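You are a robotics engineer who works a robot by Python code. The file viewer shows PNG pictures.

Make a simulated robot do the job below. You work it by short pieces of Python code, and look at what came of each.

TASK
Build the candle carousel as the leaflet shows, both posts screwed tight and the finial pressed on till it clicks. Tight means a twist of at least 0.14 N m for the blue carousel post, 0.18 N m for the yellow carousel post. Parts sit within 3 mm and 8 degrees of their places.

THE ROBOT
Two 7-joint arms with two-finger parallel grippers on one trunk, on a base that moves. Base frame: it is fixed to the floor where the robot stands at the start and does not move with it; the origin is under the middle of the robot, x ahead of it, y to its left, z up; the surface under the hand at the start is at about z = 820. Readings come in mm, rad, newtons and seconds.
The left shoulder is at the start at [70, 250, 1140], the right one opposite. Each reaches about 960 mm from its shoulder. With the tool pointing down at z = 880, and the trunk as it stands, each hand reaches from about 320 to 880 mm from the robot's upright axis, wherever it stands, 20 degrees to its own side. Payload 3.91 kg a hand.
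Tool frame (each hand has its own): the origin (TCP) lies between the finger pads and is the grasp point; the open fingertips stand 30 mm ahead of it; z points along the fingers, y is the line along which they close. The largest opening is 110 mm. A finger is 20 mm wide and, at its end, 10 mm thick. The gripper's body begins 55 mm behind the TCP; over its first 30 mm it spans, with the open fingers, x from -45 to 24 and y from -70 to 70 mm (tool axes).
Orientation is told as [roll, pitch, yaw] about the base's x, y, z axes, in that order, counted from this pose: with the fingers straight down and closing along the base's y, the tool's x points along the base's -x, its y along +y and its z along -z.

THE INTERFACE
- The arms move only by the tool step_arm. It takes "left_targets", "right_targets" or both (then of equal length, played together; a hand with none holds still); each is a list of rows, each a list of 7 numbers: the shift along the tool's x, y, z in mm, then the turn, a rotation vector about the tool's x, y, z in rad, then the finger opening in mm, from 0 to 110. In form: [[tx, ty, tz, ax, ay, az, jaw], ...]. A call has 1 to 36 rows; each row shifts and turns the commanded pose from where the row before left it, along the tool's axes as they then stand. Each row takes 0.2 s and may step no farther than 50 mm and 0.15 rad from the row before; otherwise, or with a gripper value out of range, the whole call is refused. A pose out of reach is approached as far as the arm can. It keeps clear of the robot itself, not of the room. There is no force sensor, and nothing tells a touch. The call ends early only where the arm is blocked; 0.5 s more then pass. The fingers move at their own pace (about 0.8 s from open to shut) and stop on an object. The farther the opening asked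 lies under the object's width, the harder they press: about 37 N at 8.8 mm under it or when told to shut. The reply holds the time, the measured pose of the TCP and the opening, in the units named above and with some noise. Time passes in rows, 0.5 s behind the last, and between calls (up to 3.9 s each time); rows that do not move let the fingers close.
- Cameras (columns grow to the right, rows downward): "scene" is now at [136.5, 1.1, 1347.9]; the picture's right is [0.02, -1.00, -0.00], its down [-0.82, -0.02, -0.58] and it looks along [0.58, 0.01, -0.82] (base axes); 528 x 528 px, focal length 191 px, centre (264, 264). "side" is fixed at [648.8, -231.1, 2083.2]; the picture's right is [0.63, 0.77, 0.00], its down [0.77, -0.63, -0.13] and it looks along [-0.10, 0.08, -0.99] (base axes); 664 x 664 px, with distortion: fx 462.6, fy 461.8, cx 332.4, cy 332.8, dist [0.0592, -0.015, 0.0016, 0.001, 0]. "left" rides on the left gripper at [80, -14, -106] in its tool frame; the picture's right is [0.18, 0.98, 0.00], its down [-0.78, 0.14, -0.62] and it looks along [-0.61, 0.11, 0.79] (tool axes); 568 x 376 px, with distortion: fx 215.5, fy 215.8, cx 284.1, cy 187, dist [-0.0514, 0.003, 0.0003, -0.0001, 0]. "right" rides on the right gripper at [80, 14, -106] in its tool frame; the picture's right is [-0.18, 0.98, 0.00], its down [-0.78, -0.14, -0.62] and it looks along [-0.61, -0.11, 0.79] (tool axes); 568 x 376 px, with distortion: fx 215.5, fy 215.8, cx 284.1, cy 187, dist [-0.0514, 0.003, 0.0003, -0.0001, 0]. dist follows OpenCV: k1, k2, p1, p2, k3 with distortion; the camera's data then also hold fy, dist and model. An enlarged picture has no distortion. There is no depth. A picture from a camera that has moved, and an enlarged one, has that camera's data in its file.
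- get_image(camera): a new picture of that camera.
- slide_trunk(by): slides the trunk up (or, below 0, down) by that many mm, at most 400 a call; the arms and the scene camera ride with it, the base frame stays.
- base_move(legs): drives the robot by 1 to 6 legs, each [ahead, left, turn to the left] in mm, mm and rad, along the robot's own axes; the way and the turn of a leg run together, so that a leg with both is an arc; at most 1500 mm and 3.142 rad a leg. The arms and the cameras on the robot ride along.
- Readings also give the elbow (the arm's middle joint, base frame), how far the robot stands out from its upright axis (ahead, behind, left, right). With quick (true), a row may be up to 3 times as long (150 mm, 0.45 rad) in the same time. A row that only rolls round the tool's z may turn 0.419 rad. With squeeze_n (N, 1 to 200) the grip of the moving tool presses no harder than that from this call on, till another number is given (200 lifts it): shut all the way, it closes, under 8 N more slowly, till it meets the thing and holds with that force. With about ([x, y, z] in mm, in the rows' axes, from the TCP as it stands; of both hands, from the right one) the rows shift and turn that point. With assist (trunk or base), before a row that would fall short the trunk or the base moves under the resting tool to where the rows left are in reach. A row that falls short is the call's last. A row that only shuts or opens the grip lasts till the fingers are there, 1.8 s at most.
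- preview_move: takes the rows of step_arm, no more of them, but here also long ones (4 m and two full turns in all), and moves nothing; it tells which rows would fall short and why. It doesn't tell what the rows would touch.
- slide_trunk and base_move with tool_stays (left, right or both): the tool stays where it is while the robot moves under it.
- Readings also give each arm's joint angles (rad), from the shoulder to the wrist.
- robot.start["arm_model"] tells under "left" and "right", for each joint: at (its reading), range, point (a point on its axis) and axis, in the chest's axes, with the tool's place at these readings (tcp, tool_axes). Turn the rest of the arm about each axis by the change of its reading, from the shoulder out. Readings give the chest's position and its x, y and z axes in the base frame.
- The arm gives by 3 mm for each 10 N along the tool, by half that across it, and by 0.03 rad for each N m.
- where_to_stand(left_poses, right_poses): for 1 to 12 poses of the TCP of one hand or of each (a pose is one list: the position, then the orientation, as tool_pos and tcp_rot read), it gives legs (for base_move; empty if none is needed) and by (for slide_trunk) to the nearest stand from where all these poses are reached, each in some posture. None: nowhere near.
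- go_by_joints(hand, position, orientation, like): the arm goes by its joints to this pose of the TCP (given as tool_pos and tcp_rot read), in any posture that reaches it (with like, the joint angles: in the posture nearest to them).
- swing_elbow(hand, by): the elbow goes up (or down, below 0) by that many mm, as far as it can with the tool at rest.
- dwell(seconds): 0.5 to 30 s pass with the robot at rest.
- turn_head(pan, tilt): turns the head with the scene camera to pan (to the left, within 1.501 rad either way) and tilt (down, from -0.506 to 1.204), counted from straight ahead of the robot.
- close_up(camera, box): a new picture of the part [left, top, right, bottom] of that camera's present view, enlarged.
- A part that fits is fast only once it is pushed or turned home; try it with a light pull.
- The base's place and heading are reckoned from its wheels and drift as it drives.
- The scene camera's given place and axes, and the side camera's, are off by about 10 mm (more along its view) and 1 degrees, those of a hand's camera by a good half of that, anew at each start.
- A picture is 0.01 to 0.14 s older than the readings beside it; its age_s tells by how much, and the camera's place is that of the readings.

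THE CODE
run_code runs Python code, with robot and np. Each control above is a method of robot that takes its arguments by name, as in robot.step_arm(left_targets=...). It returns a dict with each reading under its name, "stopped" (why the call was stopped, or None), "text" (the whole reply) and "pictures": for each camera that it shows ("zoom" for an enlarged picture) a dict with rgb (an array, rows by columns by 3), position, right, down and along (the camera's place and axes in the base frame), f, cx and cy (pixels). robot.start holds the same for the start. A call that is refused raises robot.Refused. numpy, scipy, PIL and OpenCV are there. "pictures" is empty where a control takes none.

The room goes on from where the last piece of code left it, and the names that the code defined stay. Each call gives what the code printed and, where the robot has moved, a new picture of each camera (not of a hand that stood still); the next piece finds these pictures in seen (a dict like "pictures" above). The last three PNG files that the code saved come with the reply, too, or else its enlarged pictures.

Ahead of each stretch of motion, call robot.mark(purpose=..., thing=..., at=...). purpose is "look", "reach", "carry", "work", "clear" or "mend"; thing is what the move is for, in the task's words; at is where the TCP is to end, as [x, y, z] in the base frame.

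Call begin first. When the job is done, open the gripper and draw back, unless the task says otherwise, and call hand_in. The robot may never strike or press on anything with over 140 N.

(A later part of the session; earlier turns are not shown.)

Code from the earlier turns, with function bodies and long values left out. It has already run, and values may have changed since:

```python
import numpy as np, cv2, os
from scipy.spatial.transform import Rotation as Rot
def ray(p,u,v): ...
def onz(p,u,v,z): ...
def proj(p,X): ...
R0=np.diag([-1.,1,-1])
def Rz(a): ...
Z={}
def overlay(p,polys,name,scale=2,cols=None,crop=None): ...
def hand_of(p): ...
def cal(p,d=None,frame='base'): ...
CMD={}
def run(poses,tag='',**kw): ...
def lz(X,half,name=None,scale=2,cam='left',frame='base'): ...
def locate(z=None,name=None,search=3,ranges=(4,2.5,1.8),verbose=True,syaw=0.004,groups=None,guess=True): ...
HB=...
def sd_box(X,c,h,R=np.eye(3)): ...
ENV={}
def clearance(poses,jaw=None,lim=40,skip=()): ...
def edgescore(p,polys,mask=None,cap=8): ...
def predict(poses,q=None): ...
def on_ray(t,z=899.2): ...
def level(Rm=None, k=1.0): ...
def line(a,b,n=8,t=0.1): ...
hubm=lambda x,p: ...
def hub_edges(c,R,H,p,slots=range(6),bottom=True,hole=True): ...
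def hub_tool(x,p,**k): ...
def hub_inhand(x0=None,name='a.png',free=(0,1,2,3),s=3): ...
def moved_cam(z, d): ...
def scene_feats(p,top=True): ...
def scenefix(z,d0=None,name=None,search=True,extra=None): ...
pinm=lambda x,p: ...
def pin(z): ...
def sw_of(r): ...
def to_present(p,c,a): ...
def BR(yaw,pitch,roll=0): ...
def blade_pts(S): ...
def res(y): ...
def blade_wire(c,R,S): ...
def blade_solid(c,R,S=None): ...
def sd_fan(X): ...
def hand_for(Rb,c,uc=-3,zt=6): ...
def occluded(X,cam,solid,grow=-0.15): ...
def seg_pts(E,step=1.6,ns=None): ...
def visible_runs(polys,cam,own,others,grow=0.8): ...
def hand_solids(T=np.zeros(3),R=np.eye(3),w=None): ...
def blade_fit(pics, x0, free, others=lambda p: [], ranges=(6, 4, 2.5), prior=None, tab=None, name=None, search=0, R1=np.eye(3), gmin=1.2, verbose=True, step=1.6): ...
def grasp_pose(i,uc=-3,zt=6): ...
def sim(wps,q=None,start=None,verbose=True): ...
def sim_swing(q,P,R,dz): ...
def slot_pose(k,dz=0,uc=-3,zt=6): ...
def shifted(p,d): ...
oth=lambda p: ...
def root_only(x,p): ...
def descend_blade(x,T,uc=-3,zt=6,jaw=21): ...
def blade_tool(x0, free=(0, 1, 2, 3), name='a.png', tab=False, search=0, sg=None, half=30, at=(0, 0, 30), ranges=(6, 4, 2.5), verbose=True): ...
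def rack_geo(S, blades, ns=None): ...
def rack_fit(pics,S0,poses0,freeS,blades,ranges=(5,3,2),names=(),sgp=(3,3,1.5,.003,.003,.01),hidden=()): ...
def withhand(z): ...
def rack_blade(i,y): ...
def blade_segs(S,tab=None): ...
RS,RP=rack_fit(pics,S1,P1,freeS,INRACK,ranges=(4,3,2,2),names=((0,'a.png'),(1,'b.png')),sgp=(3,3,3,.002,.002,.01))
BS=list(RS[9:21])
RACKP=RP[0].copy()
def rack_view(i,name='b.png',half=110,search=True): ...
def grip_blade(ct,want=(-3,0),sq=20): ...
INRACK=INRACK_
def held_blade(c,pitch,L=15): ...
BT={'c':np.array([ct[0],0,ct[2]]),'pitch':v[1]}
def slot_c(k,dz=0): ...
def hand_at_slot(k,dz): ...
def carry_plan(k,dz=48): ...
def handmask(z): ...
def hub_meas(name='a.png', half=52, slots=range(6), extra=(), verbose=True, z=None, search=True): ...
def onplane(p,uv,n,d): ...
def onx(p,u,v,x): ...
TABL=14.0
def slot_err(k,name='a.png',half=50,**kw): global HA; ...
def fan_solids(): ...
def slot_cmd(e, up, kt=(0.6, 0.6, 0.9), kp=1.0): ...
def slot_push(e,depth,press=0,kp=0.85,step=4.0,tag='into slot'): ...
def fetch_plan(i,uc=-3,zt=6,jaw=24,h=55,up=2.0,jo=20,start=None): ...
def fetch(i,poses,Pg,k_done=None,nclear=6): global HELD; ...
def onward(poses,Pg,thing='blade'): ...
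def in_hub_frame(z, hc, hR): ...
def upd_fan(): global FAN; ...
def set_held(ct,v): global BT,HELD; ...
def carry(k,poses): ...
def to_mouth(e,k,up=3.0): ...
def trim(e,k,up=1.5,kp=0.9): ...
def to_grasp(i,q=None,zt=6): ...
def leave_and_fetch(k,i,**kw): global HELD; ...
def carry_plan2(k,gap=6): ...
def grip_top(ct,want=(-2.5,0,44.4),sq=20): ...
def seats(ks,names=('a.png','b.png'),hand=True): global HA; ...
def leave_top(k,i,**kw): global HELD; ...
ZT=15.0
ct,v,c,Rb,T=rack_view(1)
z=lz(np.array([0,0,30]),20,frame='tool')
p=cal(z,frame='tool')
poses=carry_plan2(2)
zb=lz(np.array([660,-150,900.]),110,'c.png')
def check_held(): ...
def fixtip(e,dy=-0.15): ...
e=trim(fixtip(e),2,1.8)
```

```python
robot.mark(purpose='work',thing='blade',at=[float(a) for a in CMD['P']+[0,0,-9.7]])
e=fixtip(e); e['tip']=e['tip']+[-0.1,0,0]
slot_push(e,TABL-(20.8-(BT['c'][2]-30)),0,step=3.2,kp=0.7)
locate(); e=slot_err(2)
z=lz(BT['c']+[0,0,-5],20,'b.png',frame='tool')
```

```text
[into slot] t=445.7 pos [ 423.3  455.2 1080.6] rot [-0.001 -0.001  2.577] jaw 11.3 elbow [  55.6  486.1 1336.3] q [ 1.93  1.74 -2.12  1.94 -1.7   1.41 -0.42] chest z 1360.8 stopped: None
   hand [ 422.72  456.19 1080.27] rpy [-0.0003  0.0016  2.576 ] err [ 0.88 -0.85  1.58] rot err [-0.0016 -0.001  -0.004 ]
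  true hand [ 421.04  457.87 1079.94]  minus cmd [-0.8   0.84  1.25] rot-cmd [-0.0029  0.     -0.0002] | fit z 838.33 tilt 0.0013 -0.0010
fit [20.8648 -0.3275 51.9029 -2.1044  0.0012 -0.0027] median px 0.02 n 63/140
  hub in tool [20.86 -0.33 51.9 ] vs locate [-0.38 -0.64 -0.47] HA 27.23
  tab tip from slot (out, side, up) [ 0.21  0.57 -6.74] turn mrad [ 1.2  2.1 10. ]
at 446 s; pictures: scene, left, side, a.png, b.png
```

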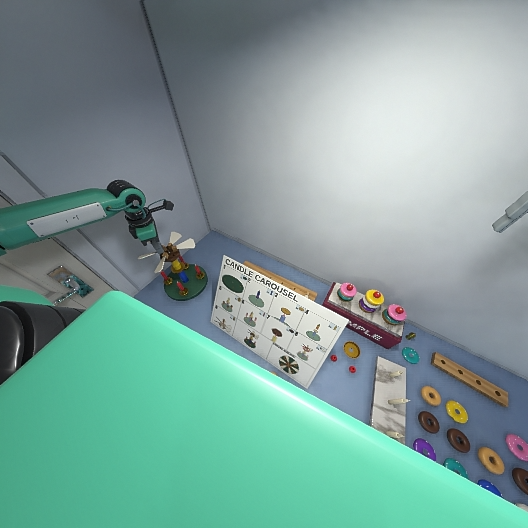

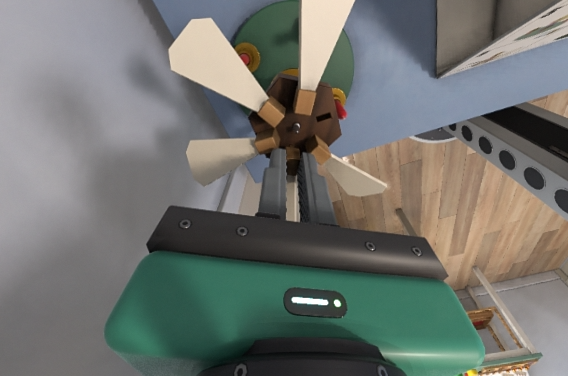

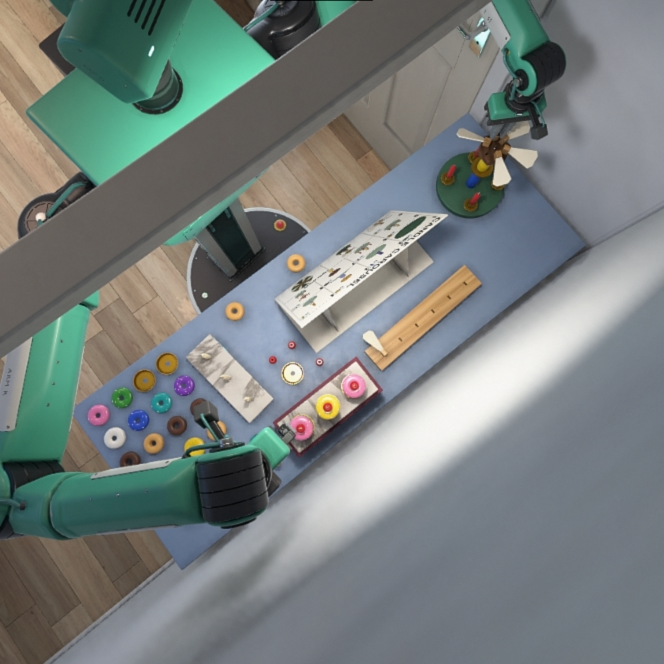

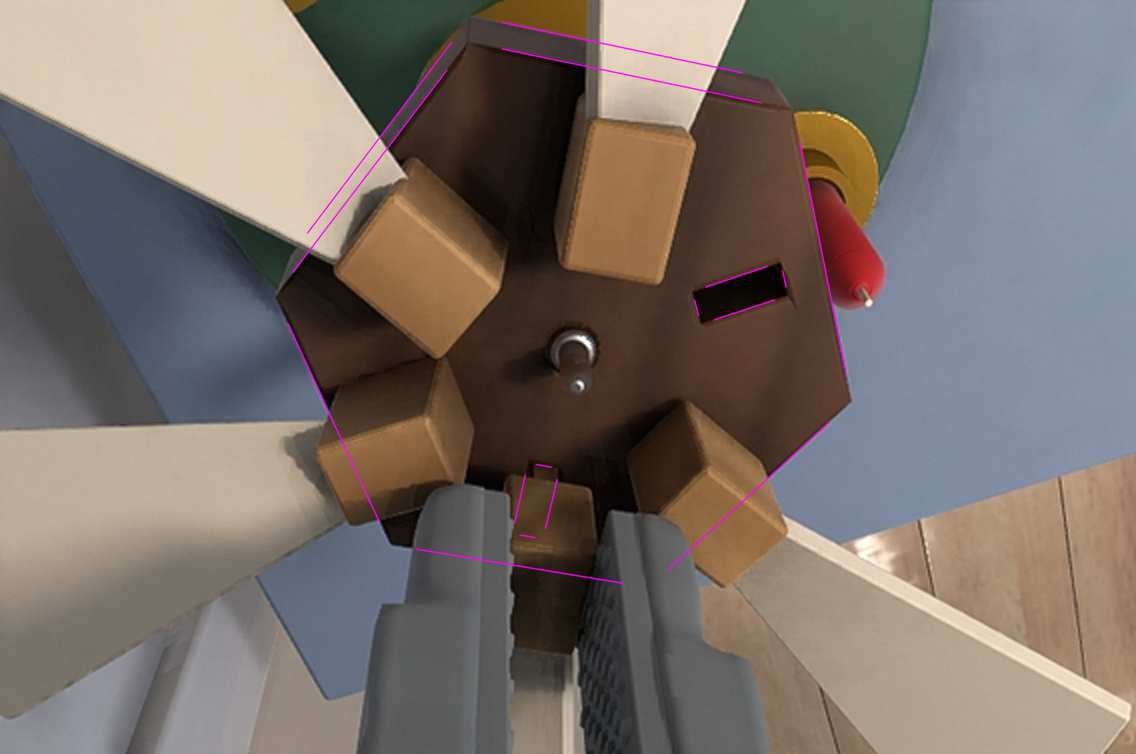

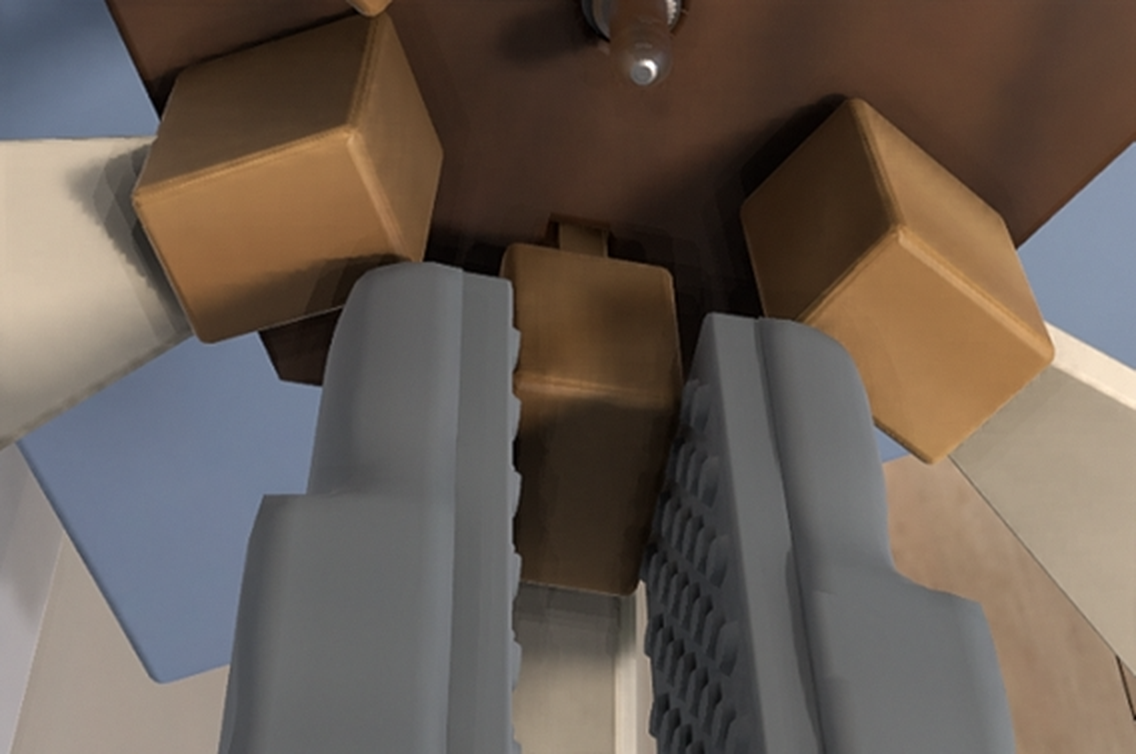

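```python
P=CMD['P']+CMD['R']@np.array([0.35,-0.15,0.55])
run([(P,CMD['R'],0)],'sink')
locate(); e=slot_err(2,None)
assert abs(e['o'][0]+0.1)<0.6 and e['o'][2]<-6.7
run([(P,CMD['R'],16.5)],'open'); HELD=[]
so=seats([0,1,2,3,5])
```

```text
[sink] t=446.1 pos [ 423.7  454.8 1079.1] rot [-0.001 -0.001  2.577] jaw 11.3 elbow [  55.8  487.5 1334.7] q [ 1.92  1.73 -2.12  1.94 -1.7   1.4  -0.42] chest z 1360.8 stopped: None
   hand [ 421.9   455.38 1077.99] rpy [0.0003 0.0015 2.5781] err [-0.31 -1.59 -0.15] rot err [-0.002  -0.0006 -0.0019]
  true hand [ 421.49  457.61 1079.03]  minus cmd [-0.72  0.63  0.89] rot-cmd [-0.0035  0.0005 -0.0004] | fit z 836.96 tilt 0.0015 -0.0010
fit [20.3047 -0.4568 50.5758 -2.0986  0.001  -0.0027] median px 0.03 n 65/140
  hub in tool [20.3  -0.46 50.58] vs locate [-0.41 -0.75 -0.88] HA 27.55
  tab tip from slot (out, side, up) [-0.35  0.56 -8.07] turn mrad [1.  2.1 4.2]
[open] t=446.7 pos [ 423.9  455.3 1079.1] rot [ 0.001 -0.001  2.577] jaw 16.6 elbow [  57.1  485.7 1333.6] q [ 1.92  1.73 -2.12  1.94 -1.7   1.4  -0.42] chest z 1360.8 stopped: None
   hand [ 421.9   455.65 1079.34] rpy [0.0019 0.0011 2.5743] err [-0.31 -1.32  1.2 ] rot err [-0.0031  0.0006 -0.0057]
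fit [-2.9313  5.2277 -8.8869  0.004  -0.0001 -0.0006] median px 0.23 n 292/305
0 from its place [0.4  0.11 0.03] yaw -0.4 pitch 3.9 roll 0.2
1 from its place [ 0.59  0.2  -0.08] yaw -0.2 pitch 3.3 roll 0.2
2 from its place [ 0.79 -0.32 -0.08] yaw -0.5 pitch 4.7 roll -3.5
3 from its place [ 0.83 -0.74 -0.05] yaw 0.2 pitch 3.5 roll -2.8
5 from its place [ 0.28 -0.01  0.05] yaw -0.8 pitch 3.7 roll 1.4
at 447 s; pictures: scene, left, side, a.png, b.png
```

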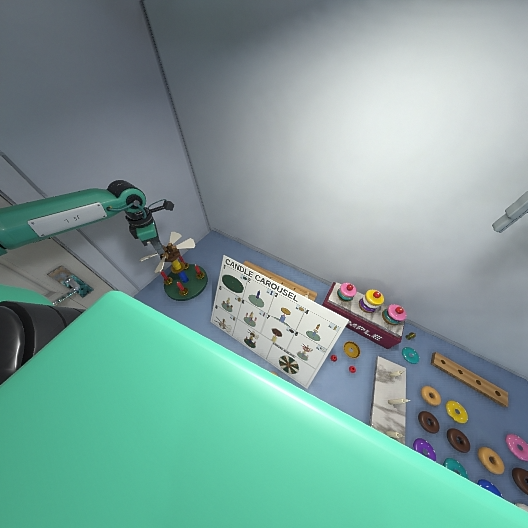

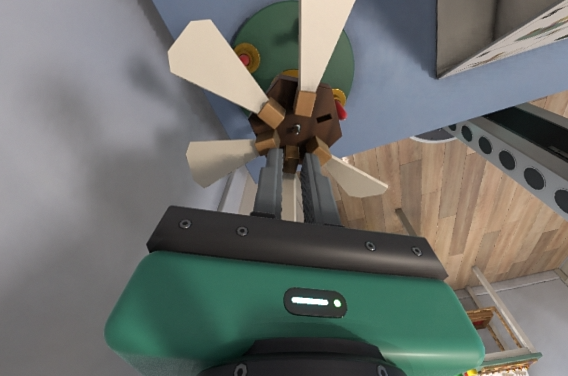

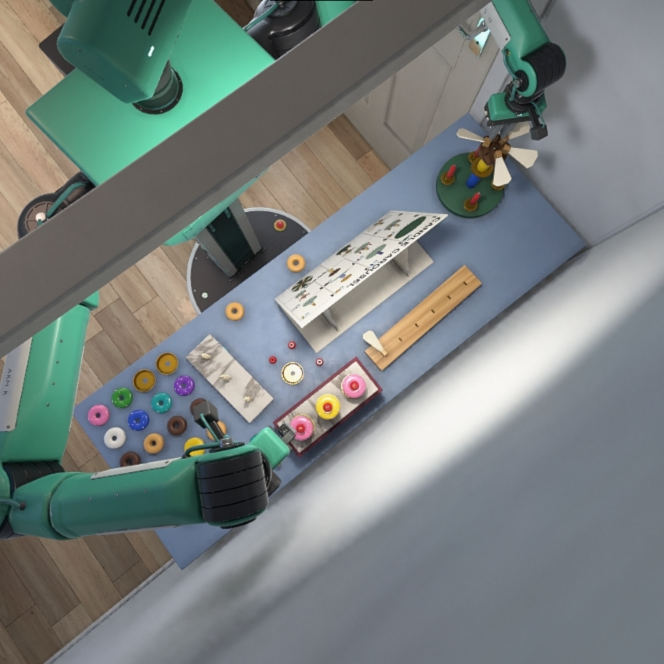

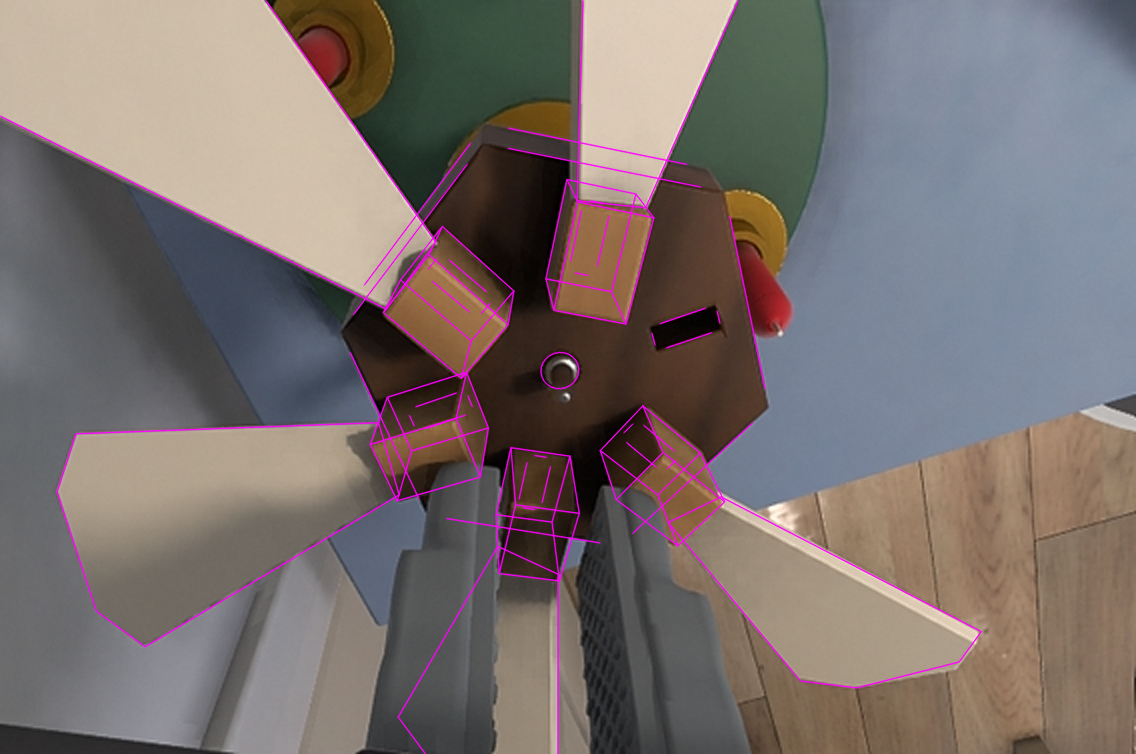

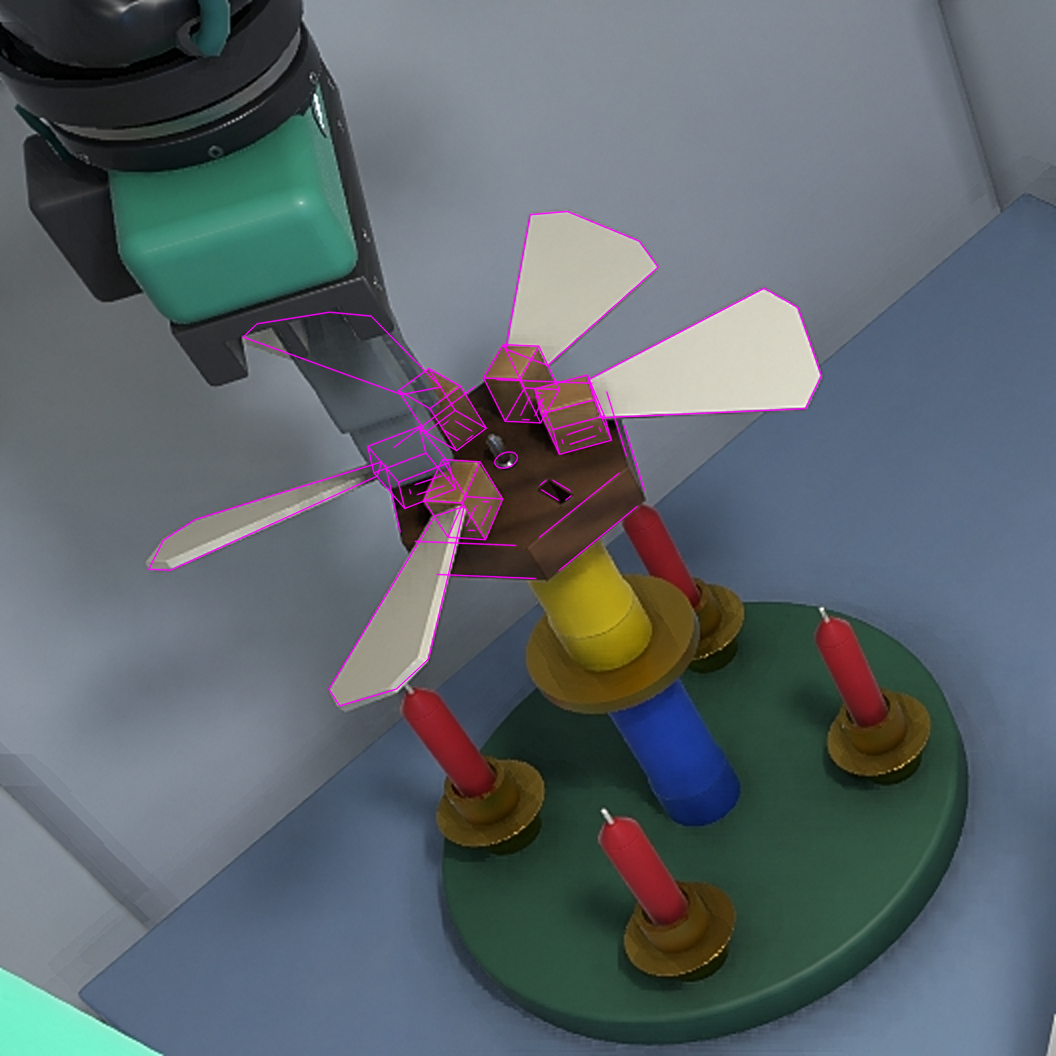

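```python
p=cal(Z['smp1']); h=lambda u,v:((u+.5)/2-.5,(v+.5)/2-.5)
A=onz(p,*h(697,342),819.5); B=onz(p,*h(826,135),819.5); print(A,B)
n=np.cross(B-A,[0,0,1]); n/=np.linalg.norm(n); print(n)
def onpl(u,v,off=0): o,d=ray(p,*h(u,v)); return o+d*((A-o)@n+off)/(d@n)
print('box top',onpl(808,485),onpl(1087,197))
for off in (0,6,12): print(off,'slab',onpl(860,470,off*np.sign(-n[1])),onpl(1112,252,off*np.sign(-n[1])),onpl(893,517,off*np.sign(-n[1])))
print({k:(v.min(0),v.max(0)) for k,v in HB.items()})
HELD=[]; poses,Pg=fetch_plan(0,up=None,jo=16.5,zt=ZT,h=48,jaw=22); R=poses[-1][1]
pp=poses+[(poses[-1][0]+(Pg-poses[-1][0])*t,R,19) for t in(.33,.67,1)]
clearance(pp[3:]); predict(pp); print(Pg)
zz=lz(np.array([665,-170,950.]),90,'a.png',cam='side')
zz=lz(np.array([665,-170,950.]),90,'b.png',cam='scene')
```

```text
[ 609.68 -130.24  819.5 ] [ 718.16 -133.22  819.5 ]
[-0.03 -1.    0.  ]
box top [ 609.12 -130.23  909.12] [ 719.   -133.24  907.52]
0 slab [ 628.11 -130.75  917.05] [ 709.65 -132.98  919.55] [ 625.53 -130.68  932.25]
6 slab [ 624.52 -136.65  913.44] [ 709.21 -138.97  916.04] [ 621.84 -136.58  929.23]
12 slab [ 620.93 -142.56  909.84] [ 708.78 -144.96  912.53] [ 618.15 -142.48  926.21]
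{'body': (array([ -24.,  -57., -140.]), array([ 24.,  57., -55.])), 'box': (array([ -45.,  -17., -120.]), array([-22.,  17., -55.])), 'cam': (array([  24.,  -42., -150.]), array([109.,  10., -95.])), 'wrist': (array([ -46.,  -46., -235.]), array([  46.,   46., -140.]))}
clearance (22 rows): body-sample 8@20; wrist-sample 19@21; cam-wallB 22@21; fing-fan 24@0; fing-post 30@0; fing-sample 37@18
predict: end q [ 1.41  0.26 -2.14  1.48 -1.83  0.93  1.32] err 0.0 elbow [ 506.77  216.47 1287.22] arm centreline to {'leaflet': 97, 'wallL': 129, 'wallB': 141, 'post': 233, 'sample': 72, 'fan': 227} q7 range -0.42 1.34
[649.42 -59.45 883.86]
at 447 s; pictures: a.png, b.png
```

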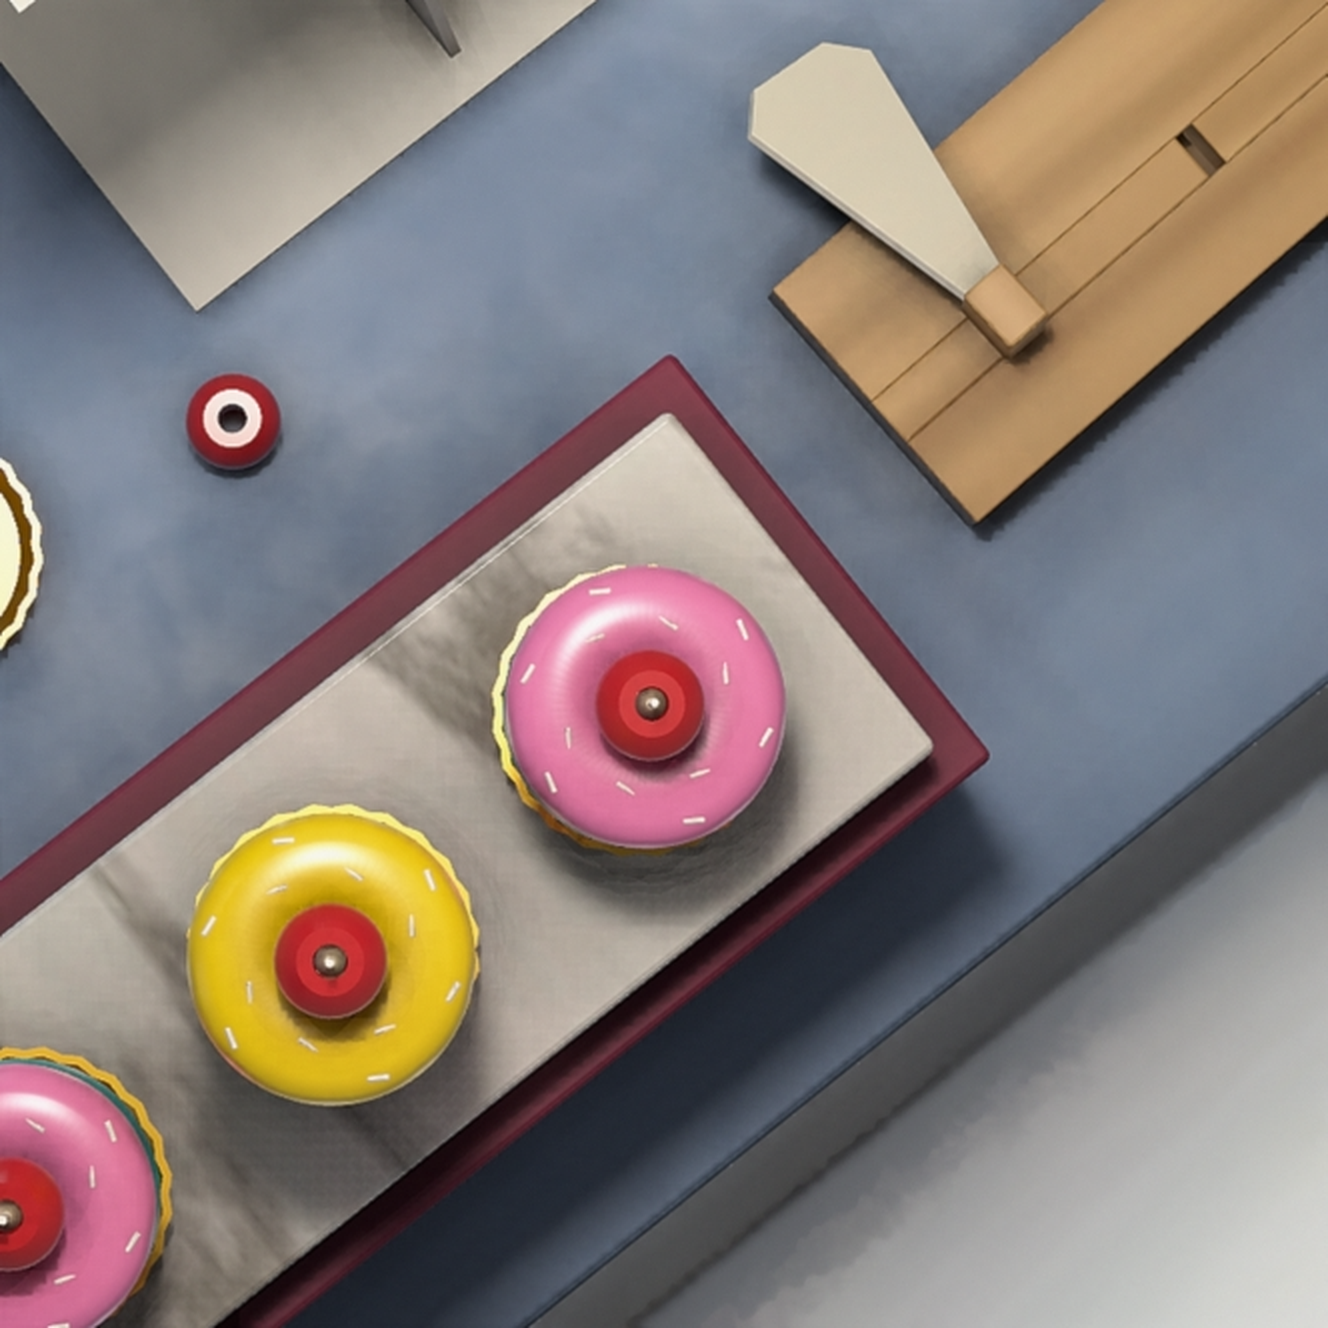

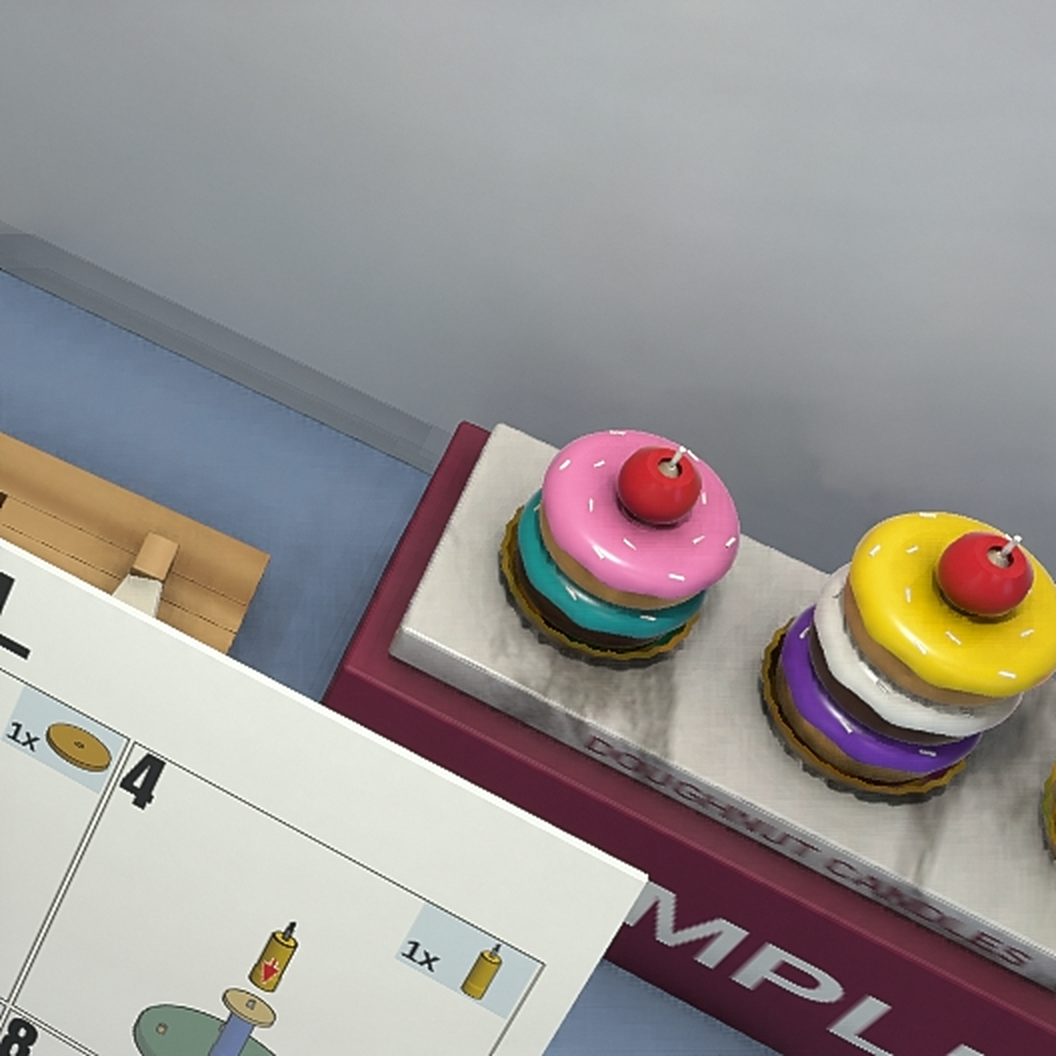

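```python
SMP0=ENV['sample']
ENV['sample']=lambda X:np.minimum.reduce([sd_box(X,np.array([662.,-265,865]),np.array([57,137,45])),sd_box(X,np.array([662.,-265,875]),np.array([46,126,53])),sd_box(X,np.array([662.,-265,930]),np.array([38,113,112]))])
leave_top(2,0,zt=ZT,h=48,jaw=22)
ct,v,c,Rb,T=rack_view(0)
```

```text
clearance (19 rows): fing-fan 24@0; cam-wallB 27@18; fing-post 30@0; body-sample 35@18
predict: end q [ 1.49  0.3  -2.11  1.59 -1.79  0.98  1.34] err 0.0 elbow [ 507.    230.23 1319.  ] arm centreline to {'leaflet': 116, 'wallL': 129, 'wallB': 146, 'post': 233, 'sample': 121, 'fan': 226} q7 range -0.42 1.34
[to next] t=452.1 pos [645.6 -62.  933.1] rot [-0.003  0.109 -3.114] jaw 21.1 elbow [ 505.4  232.5 1321.2] q [ 1.5   0.3  -2.1   1.61 -1.81  0.99  1.37] chest z 1357.8 stopped: None
   hand [642.9  -60.58 934.14] rpy [-0.0012  0.1101 -3.1163] err [-1.41 -1.    2.54] rot err [ 0.0013 -0.0034  0.0015]
  rack [648.58 238.71 847.56] tilt mrad [-5.9 -1.8] yaw 181.03 | blade in tool [ 1.74  1.03 84.23] turn mrad [ 7.9 -1.8 -6.6]
at 452 s; pictures: scene, left, side, b.png
```

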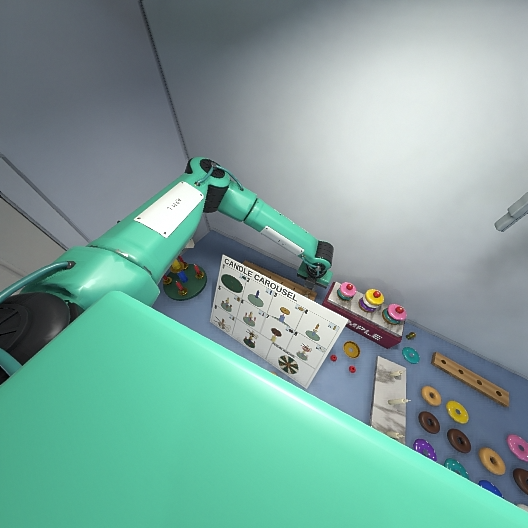

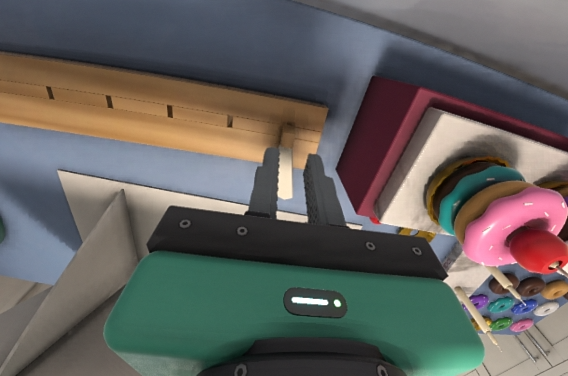

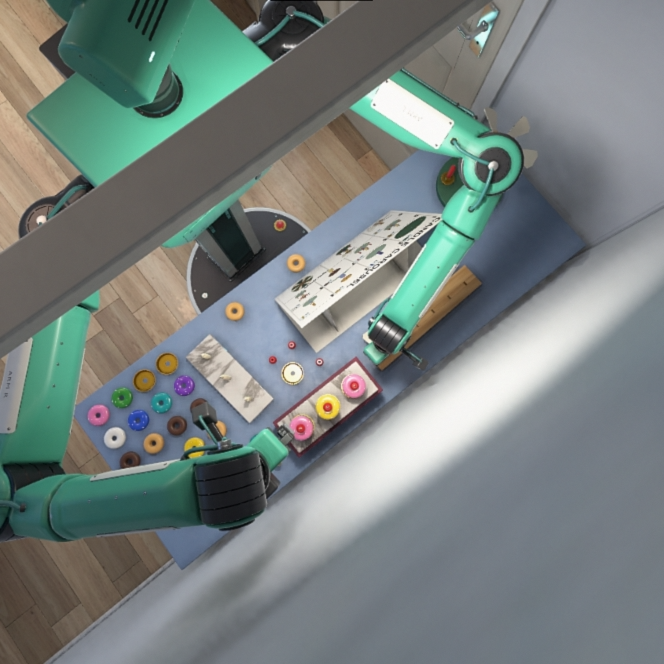

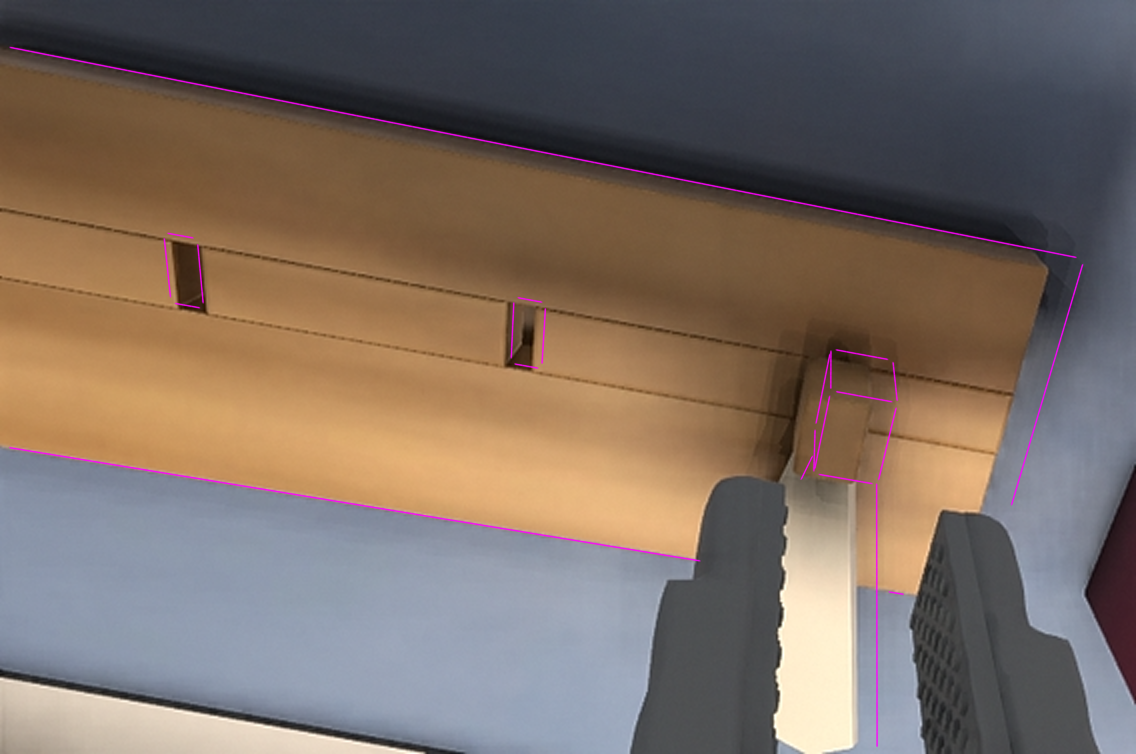

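```python
print(RS,RACKP)
def rack_view2(i,name='b.png',half=110,dy=-45):
    g=rack_blade(i,RACKP)[0]; z=lz(g+np.array([-8,35,5]),half*0.55); p=withhand(z); T,R=hand_of(z)
    y0=RACKP.copy(); y0[2]=839.0+0.8
    segs,sol=rack_geo(RS,INRACK); L=seg_pts(segs,1.8)[0]; Rm=Rot.from_rotvec([y0[3],y0[4],0]).as_matrix()@Rz(y0[5])
    W=[y0[:3]+a@Rm.T for a in L]; runs=visible_runs(W,p['position'],[y0[:3]+s@Rm.T for s in sol],p['occ']); H,Wd=p['rgb'].shape[:2]
    M=[]
    for k,r in runs:
        X=W[k][r]; uv=proj(p,X); ok=(uv[:,0]>15)&(uv[:,1]>15)&(uv[:,0]<Wd-15)&(uv[:,1]<H-15)
        if ok.sum()>2: M.append(X[ok])
    gr=np.arange(-4,4.1,.5); b=max((edgescore(p,[X+[a,c,0] for X in M]),a,c) for a in gr for c in gr); print('  search',b); y0[:2]+=b[1:]
    _,y=rack_fit([p],RS,[y0],[],INRACK,ranges=(2.5,2,2,1.5),names=((0,name),) if name else (),sgp=(3,3,1.0,.002,.002,.004)); y=y[0]
    c,Rb=rack_blade(i,y); ct=R.T@(c-T); v=Rot.from_matrix(R0.T@R.T@Rb).as_rotvec()
    print('  rack',y[:3],'tilt mrad',np.round(y[3:5]*1000,1),'yaw %.2f'%np.degrees(y[5]),'| blade in tool',ct,'turn mrad',np.round(1000*v,1))
    return ct,v,c,Rb,T
ct,v,c,Rb,T=rack_view2(0)
```

```text
[  0.06   1.27   0.11 -30.55  39.38 -34.78 335.14   6.    60.     7.82   5.73  18.51  13.46   0.5    0.3    7.69   6.49  66.11  21.03  74.01  11.93] [645.27 238.3  838.8    0.     0.     3.16]
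  search (np.float64(2052.2272559335524), np.float64(-1.0), np.float64(4.0))
  rack [645.16 242.02 839.07] tilt mrad [-2.7  2.2] yaw 180.82 | blade in tool [-3.72 -2.36 93.14] turn mrad [  5.1  -5.7 -10.7]
at 452 s; pictures: b.png
```

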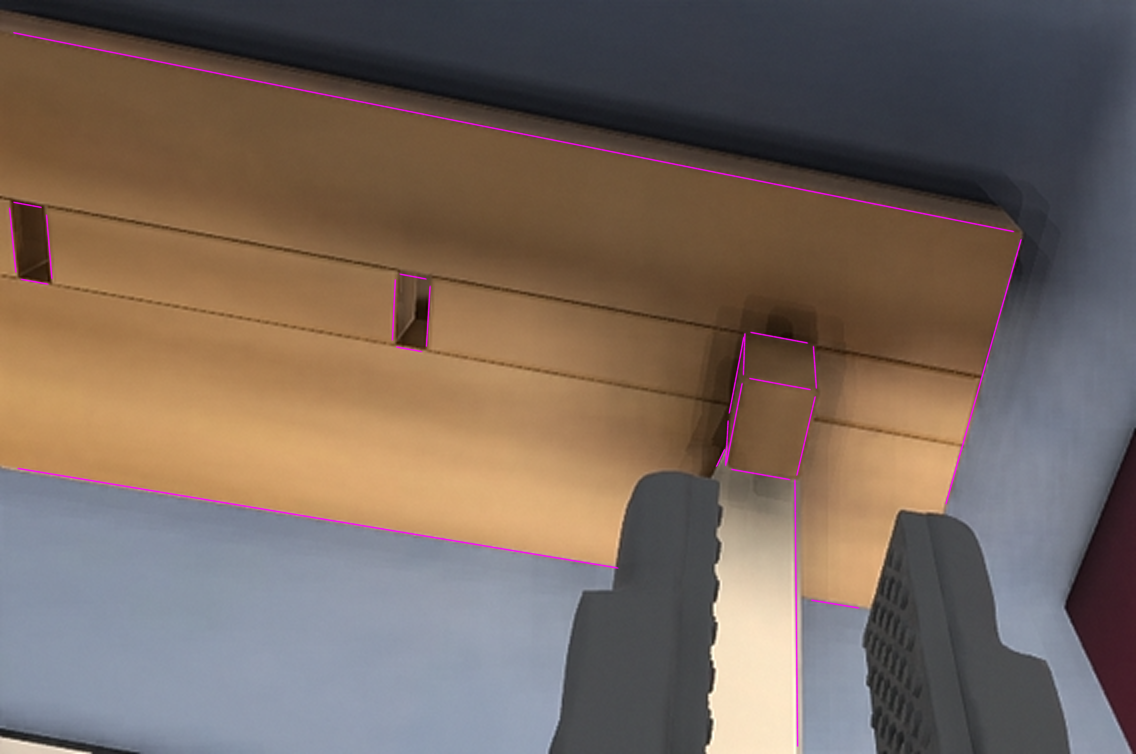

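```python
RACKP[1]=240.8
descend_blade(np.r_[c+[0,0.3,-0.6],np.radians(181.0)],T,uc=-2.6,zt=ZT,jaw=19)
ct,v,c,Rb,T=rack_view2(0)
```

```text
predict: end q [ 1.41  0.28 -2.13  1.5  -1.83  0.93  1.32] err 0.0 elbow [ 507.13  220.07 1286.12] arm centreline to {'leaflet': 96, 'wallL': 396, 'wallB': 142, 'post': 338, 'sample': 100, 'fan': 298} q7 range 1.32 1.34
[at blade] t=453.4 pos [650.7 -59.8 884.3] rot [-0.002  0.107 -3.127] jaw 19.1 elbow [ 503.   223.5 1286.3] q [ 1.41  0.28 -2.12  1.51 -1.84  0.94  1.32] chest z 1357.8 stopped: None
   hand [649.5  -58.34 885.5 ] rpy [-0.0023  0.1075 -3.13  ] err [ 0.92 -1.66  2.47] rot err [ 0.0023 -0.0008 -0.0056]
  search (np.float64(1801.6130590078724), np.float64(-0.5), np.float64(0.0))
  rack [645.45 240.66 840.38] tilt mrad [-2.1  4.5] yaw 180.95 | blade in tool [-3.8   1.06 43.07] turn mrad [ 3.8 -5.4  5.2]
at 453 s; pictures: scene, left, side, b.png
```

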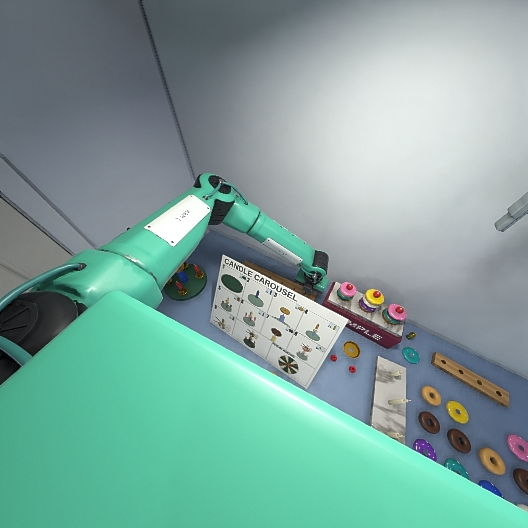

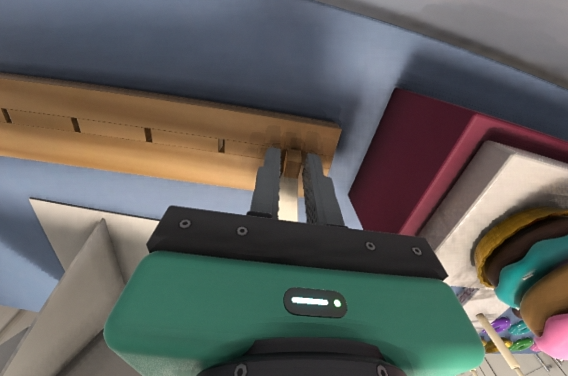

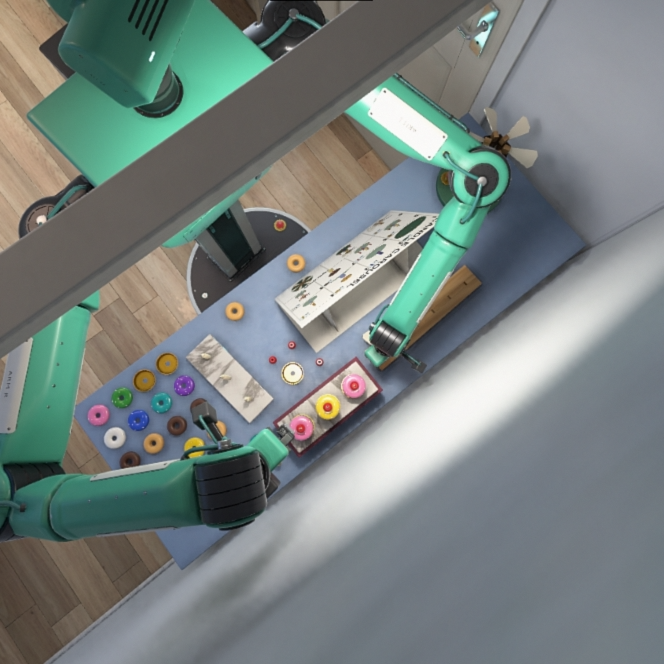

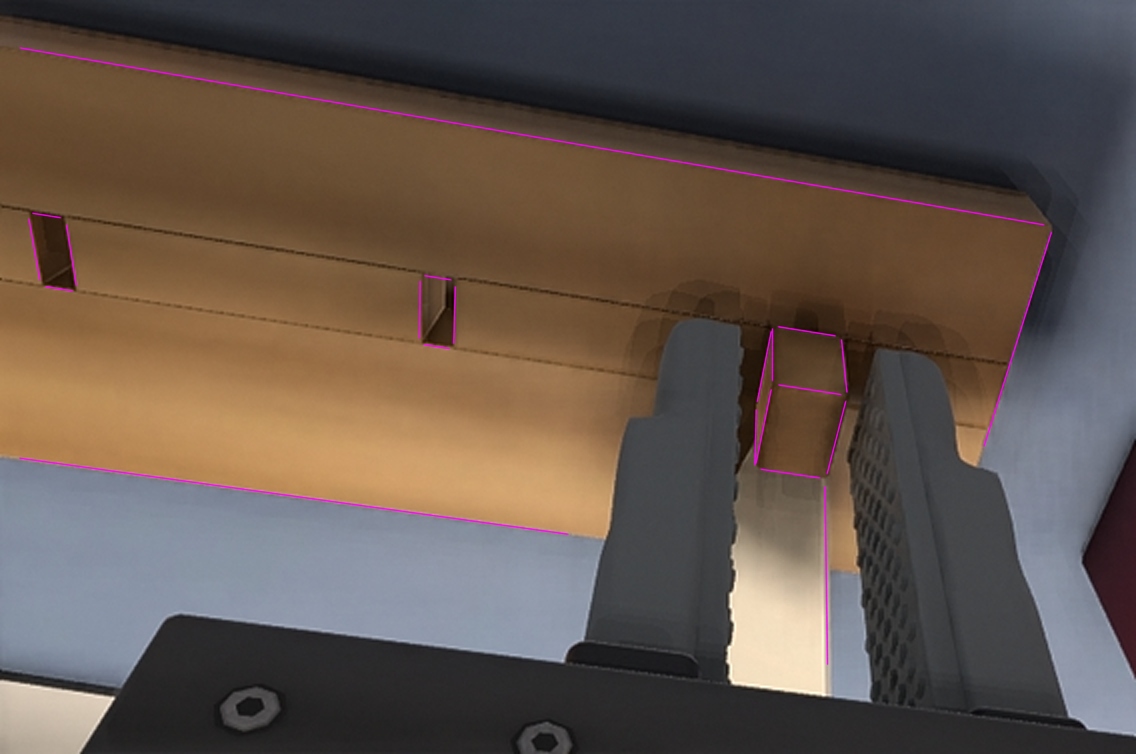

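```python
grip_top(ct,want=(-2.6,0,44.6))
ct,v,c,Rb,T=rack_view2(0)
z=lz(np.array([0,0,30]),20,frame='tool'); p=cal(z,frame='tool')
overlay(p,blade_wire(ct,R0@Rot.from_rotvec(v).as_matrix(),BS),'a.png')
set_held(ct,v); INRACK.remove(0)
poses=carry_plan2(4); clearance(poses); predict(poses)
```

```text
[grip blade] t=454.7 pos [649.5 -58.9 885.4] rot [-0.005  0.106 -3.127] jaw 11.1 elbow [ 504.4  218.4 1290.1] q [ 1.41  0.27 -2.13  1.5  -1.84  0.94  1.32] chest z 1361.6 stopped: None
   hand [648.56 -59.51 886.45] rpy [-0.0049  0.1077 -3.1279] err [ 1.14 -1.86  2.01] rot err [ 0.0049 -0.001  -0.0032]
  search (np.float64(1531.9112079016686), np.float64(-1.0), np.float64(-0.5))
  rack [645.02 240.22 840.23] tilt mrad [-1.   3.7] yaw 180.97 | blade in tool [-3.31  0.47 44.57] turn mrad [ 5.5 -4.8  3.4]
clearance (26 rows): held-fan 6@25; held-post 15@25; fing-fan 16@25; fing-post 24@25; cam-wallB 24@0; body-sample 26@0; held-leaflet 32@14
predict: end q [ 1.99  1.68 -2.18  1.98 -1.69  1.42  1.76] err 0.0 elbow [  78.15  490.04 1340.8 ] arm centreline to {'leaflet': 97, 'wallL': 131, 'wallB': 143, 'post': 243, 'sample': 100, 'fan': 236} q7 range 1.32 1.77
at 455 s; pictures: scene, left, side, b.png, a.png
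```

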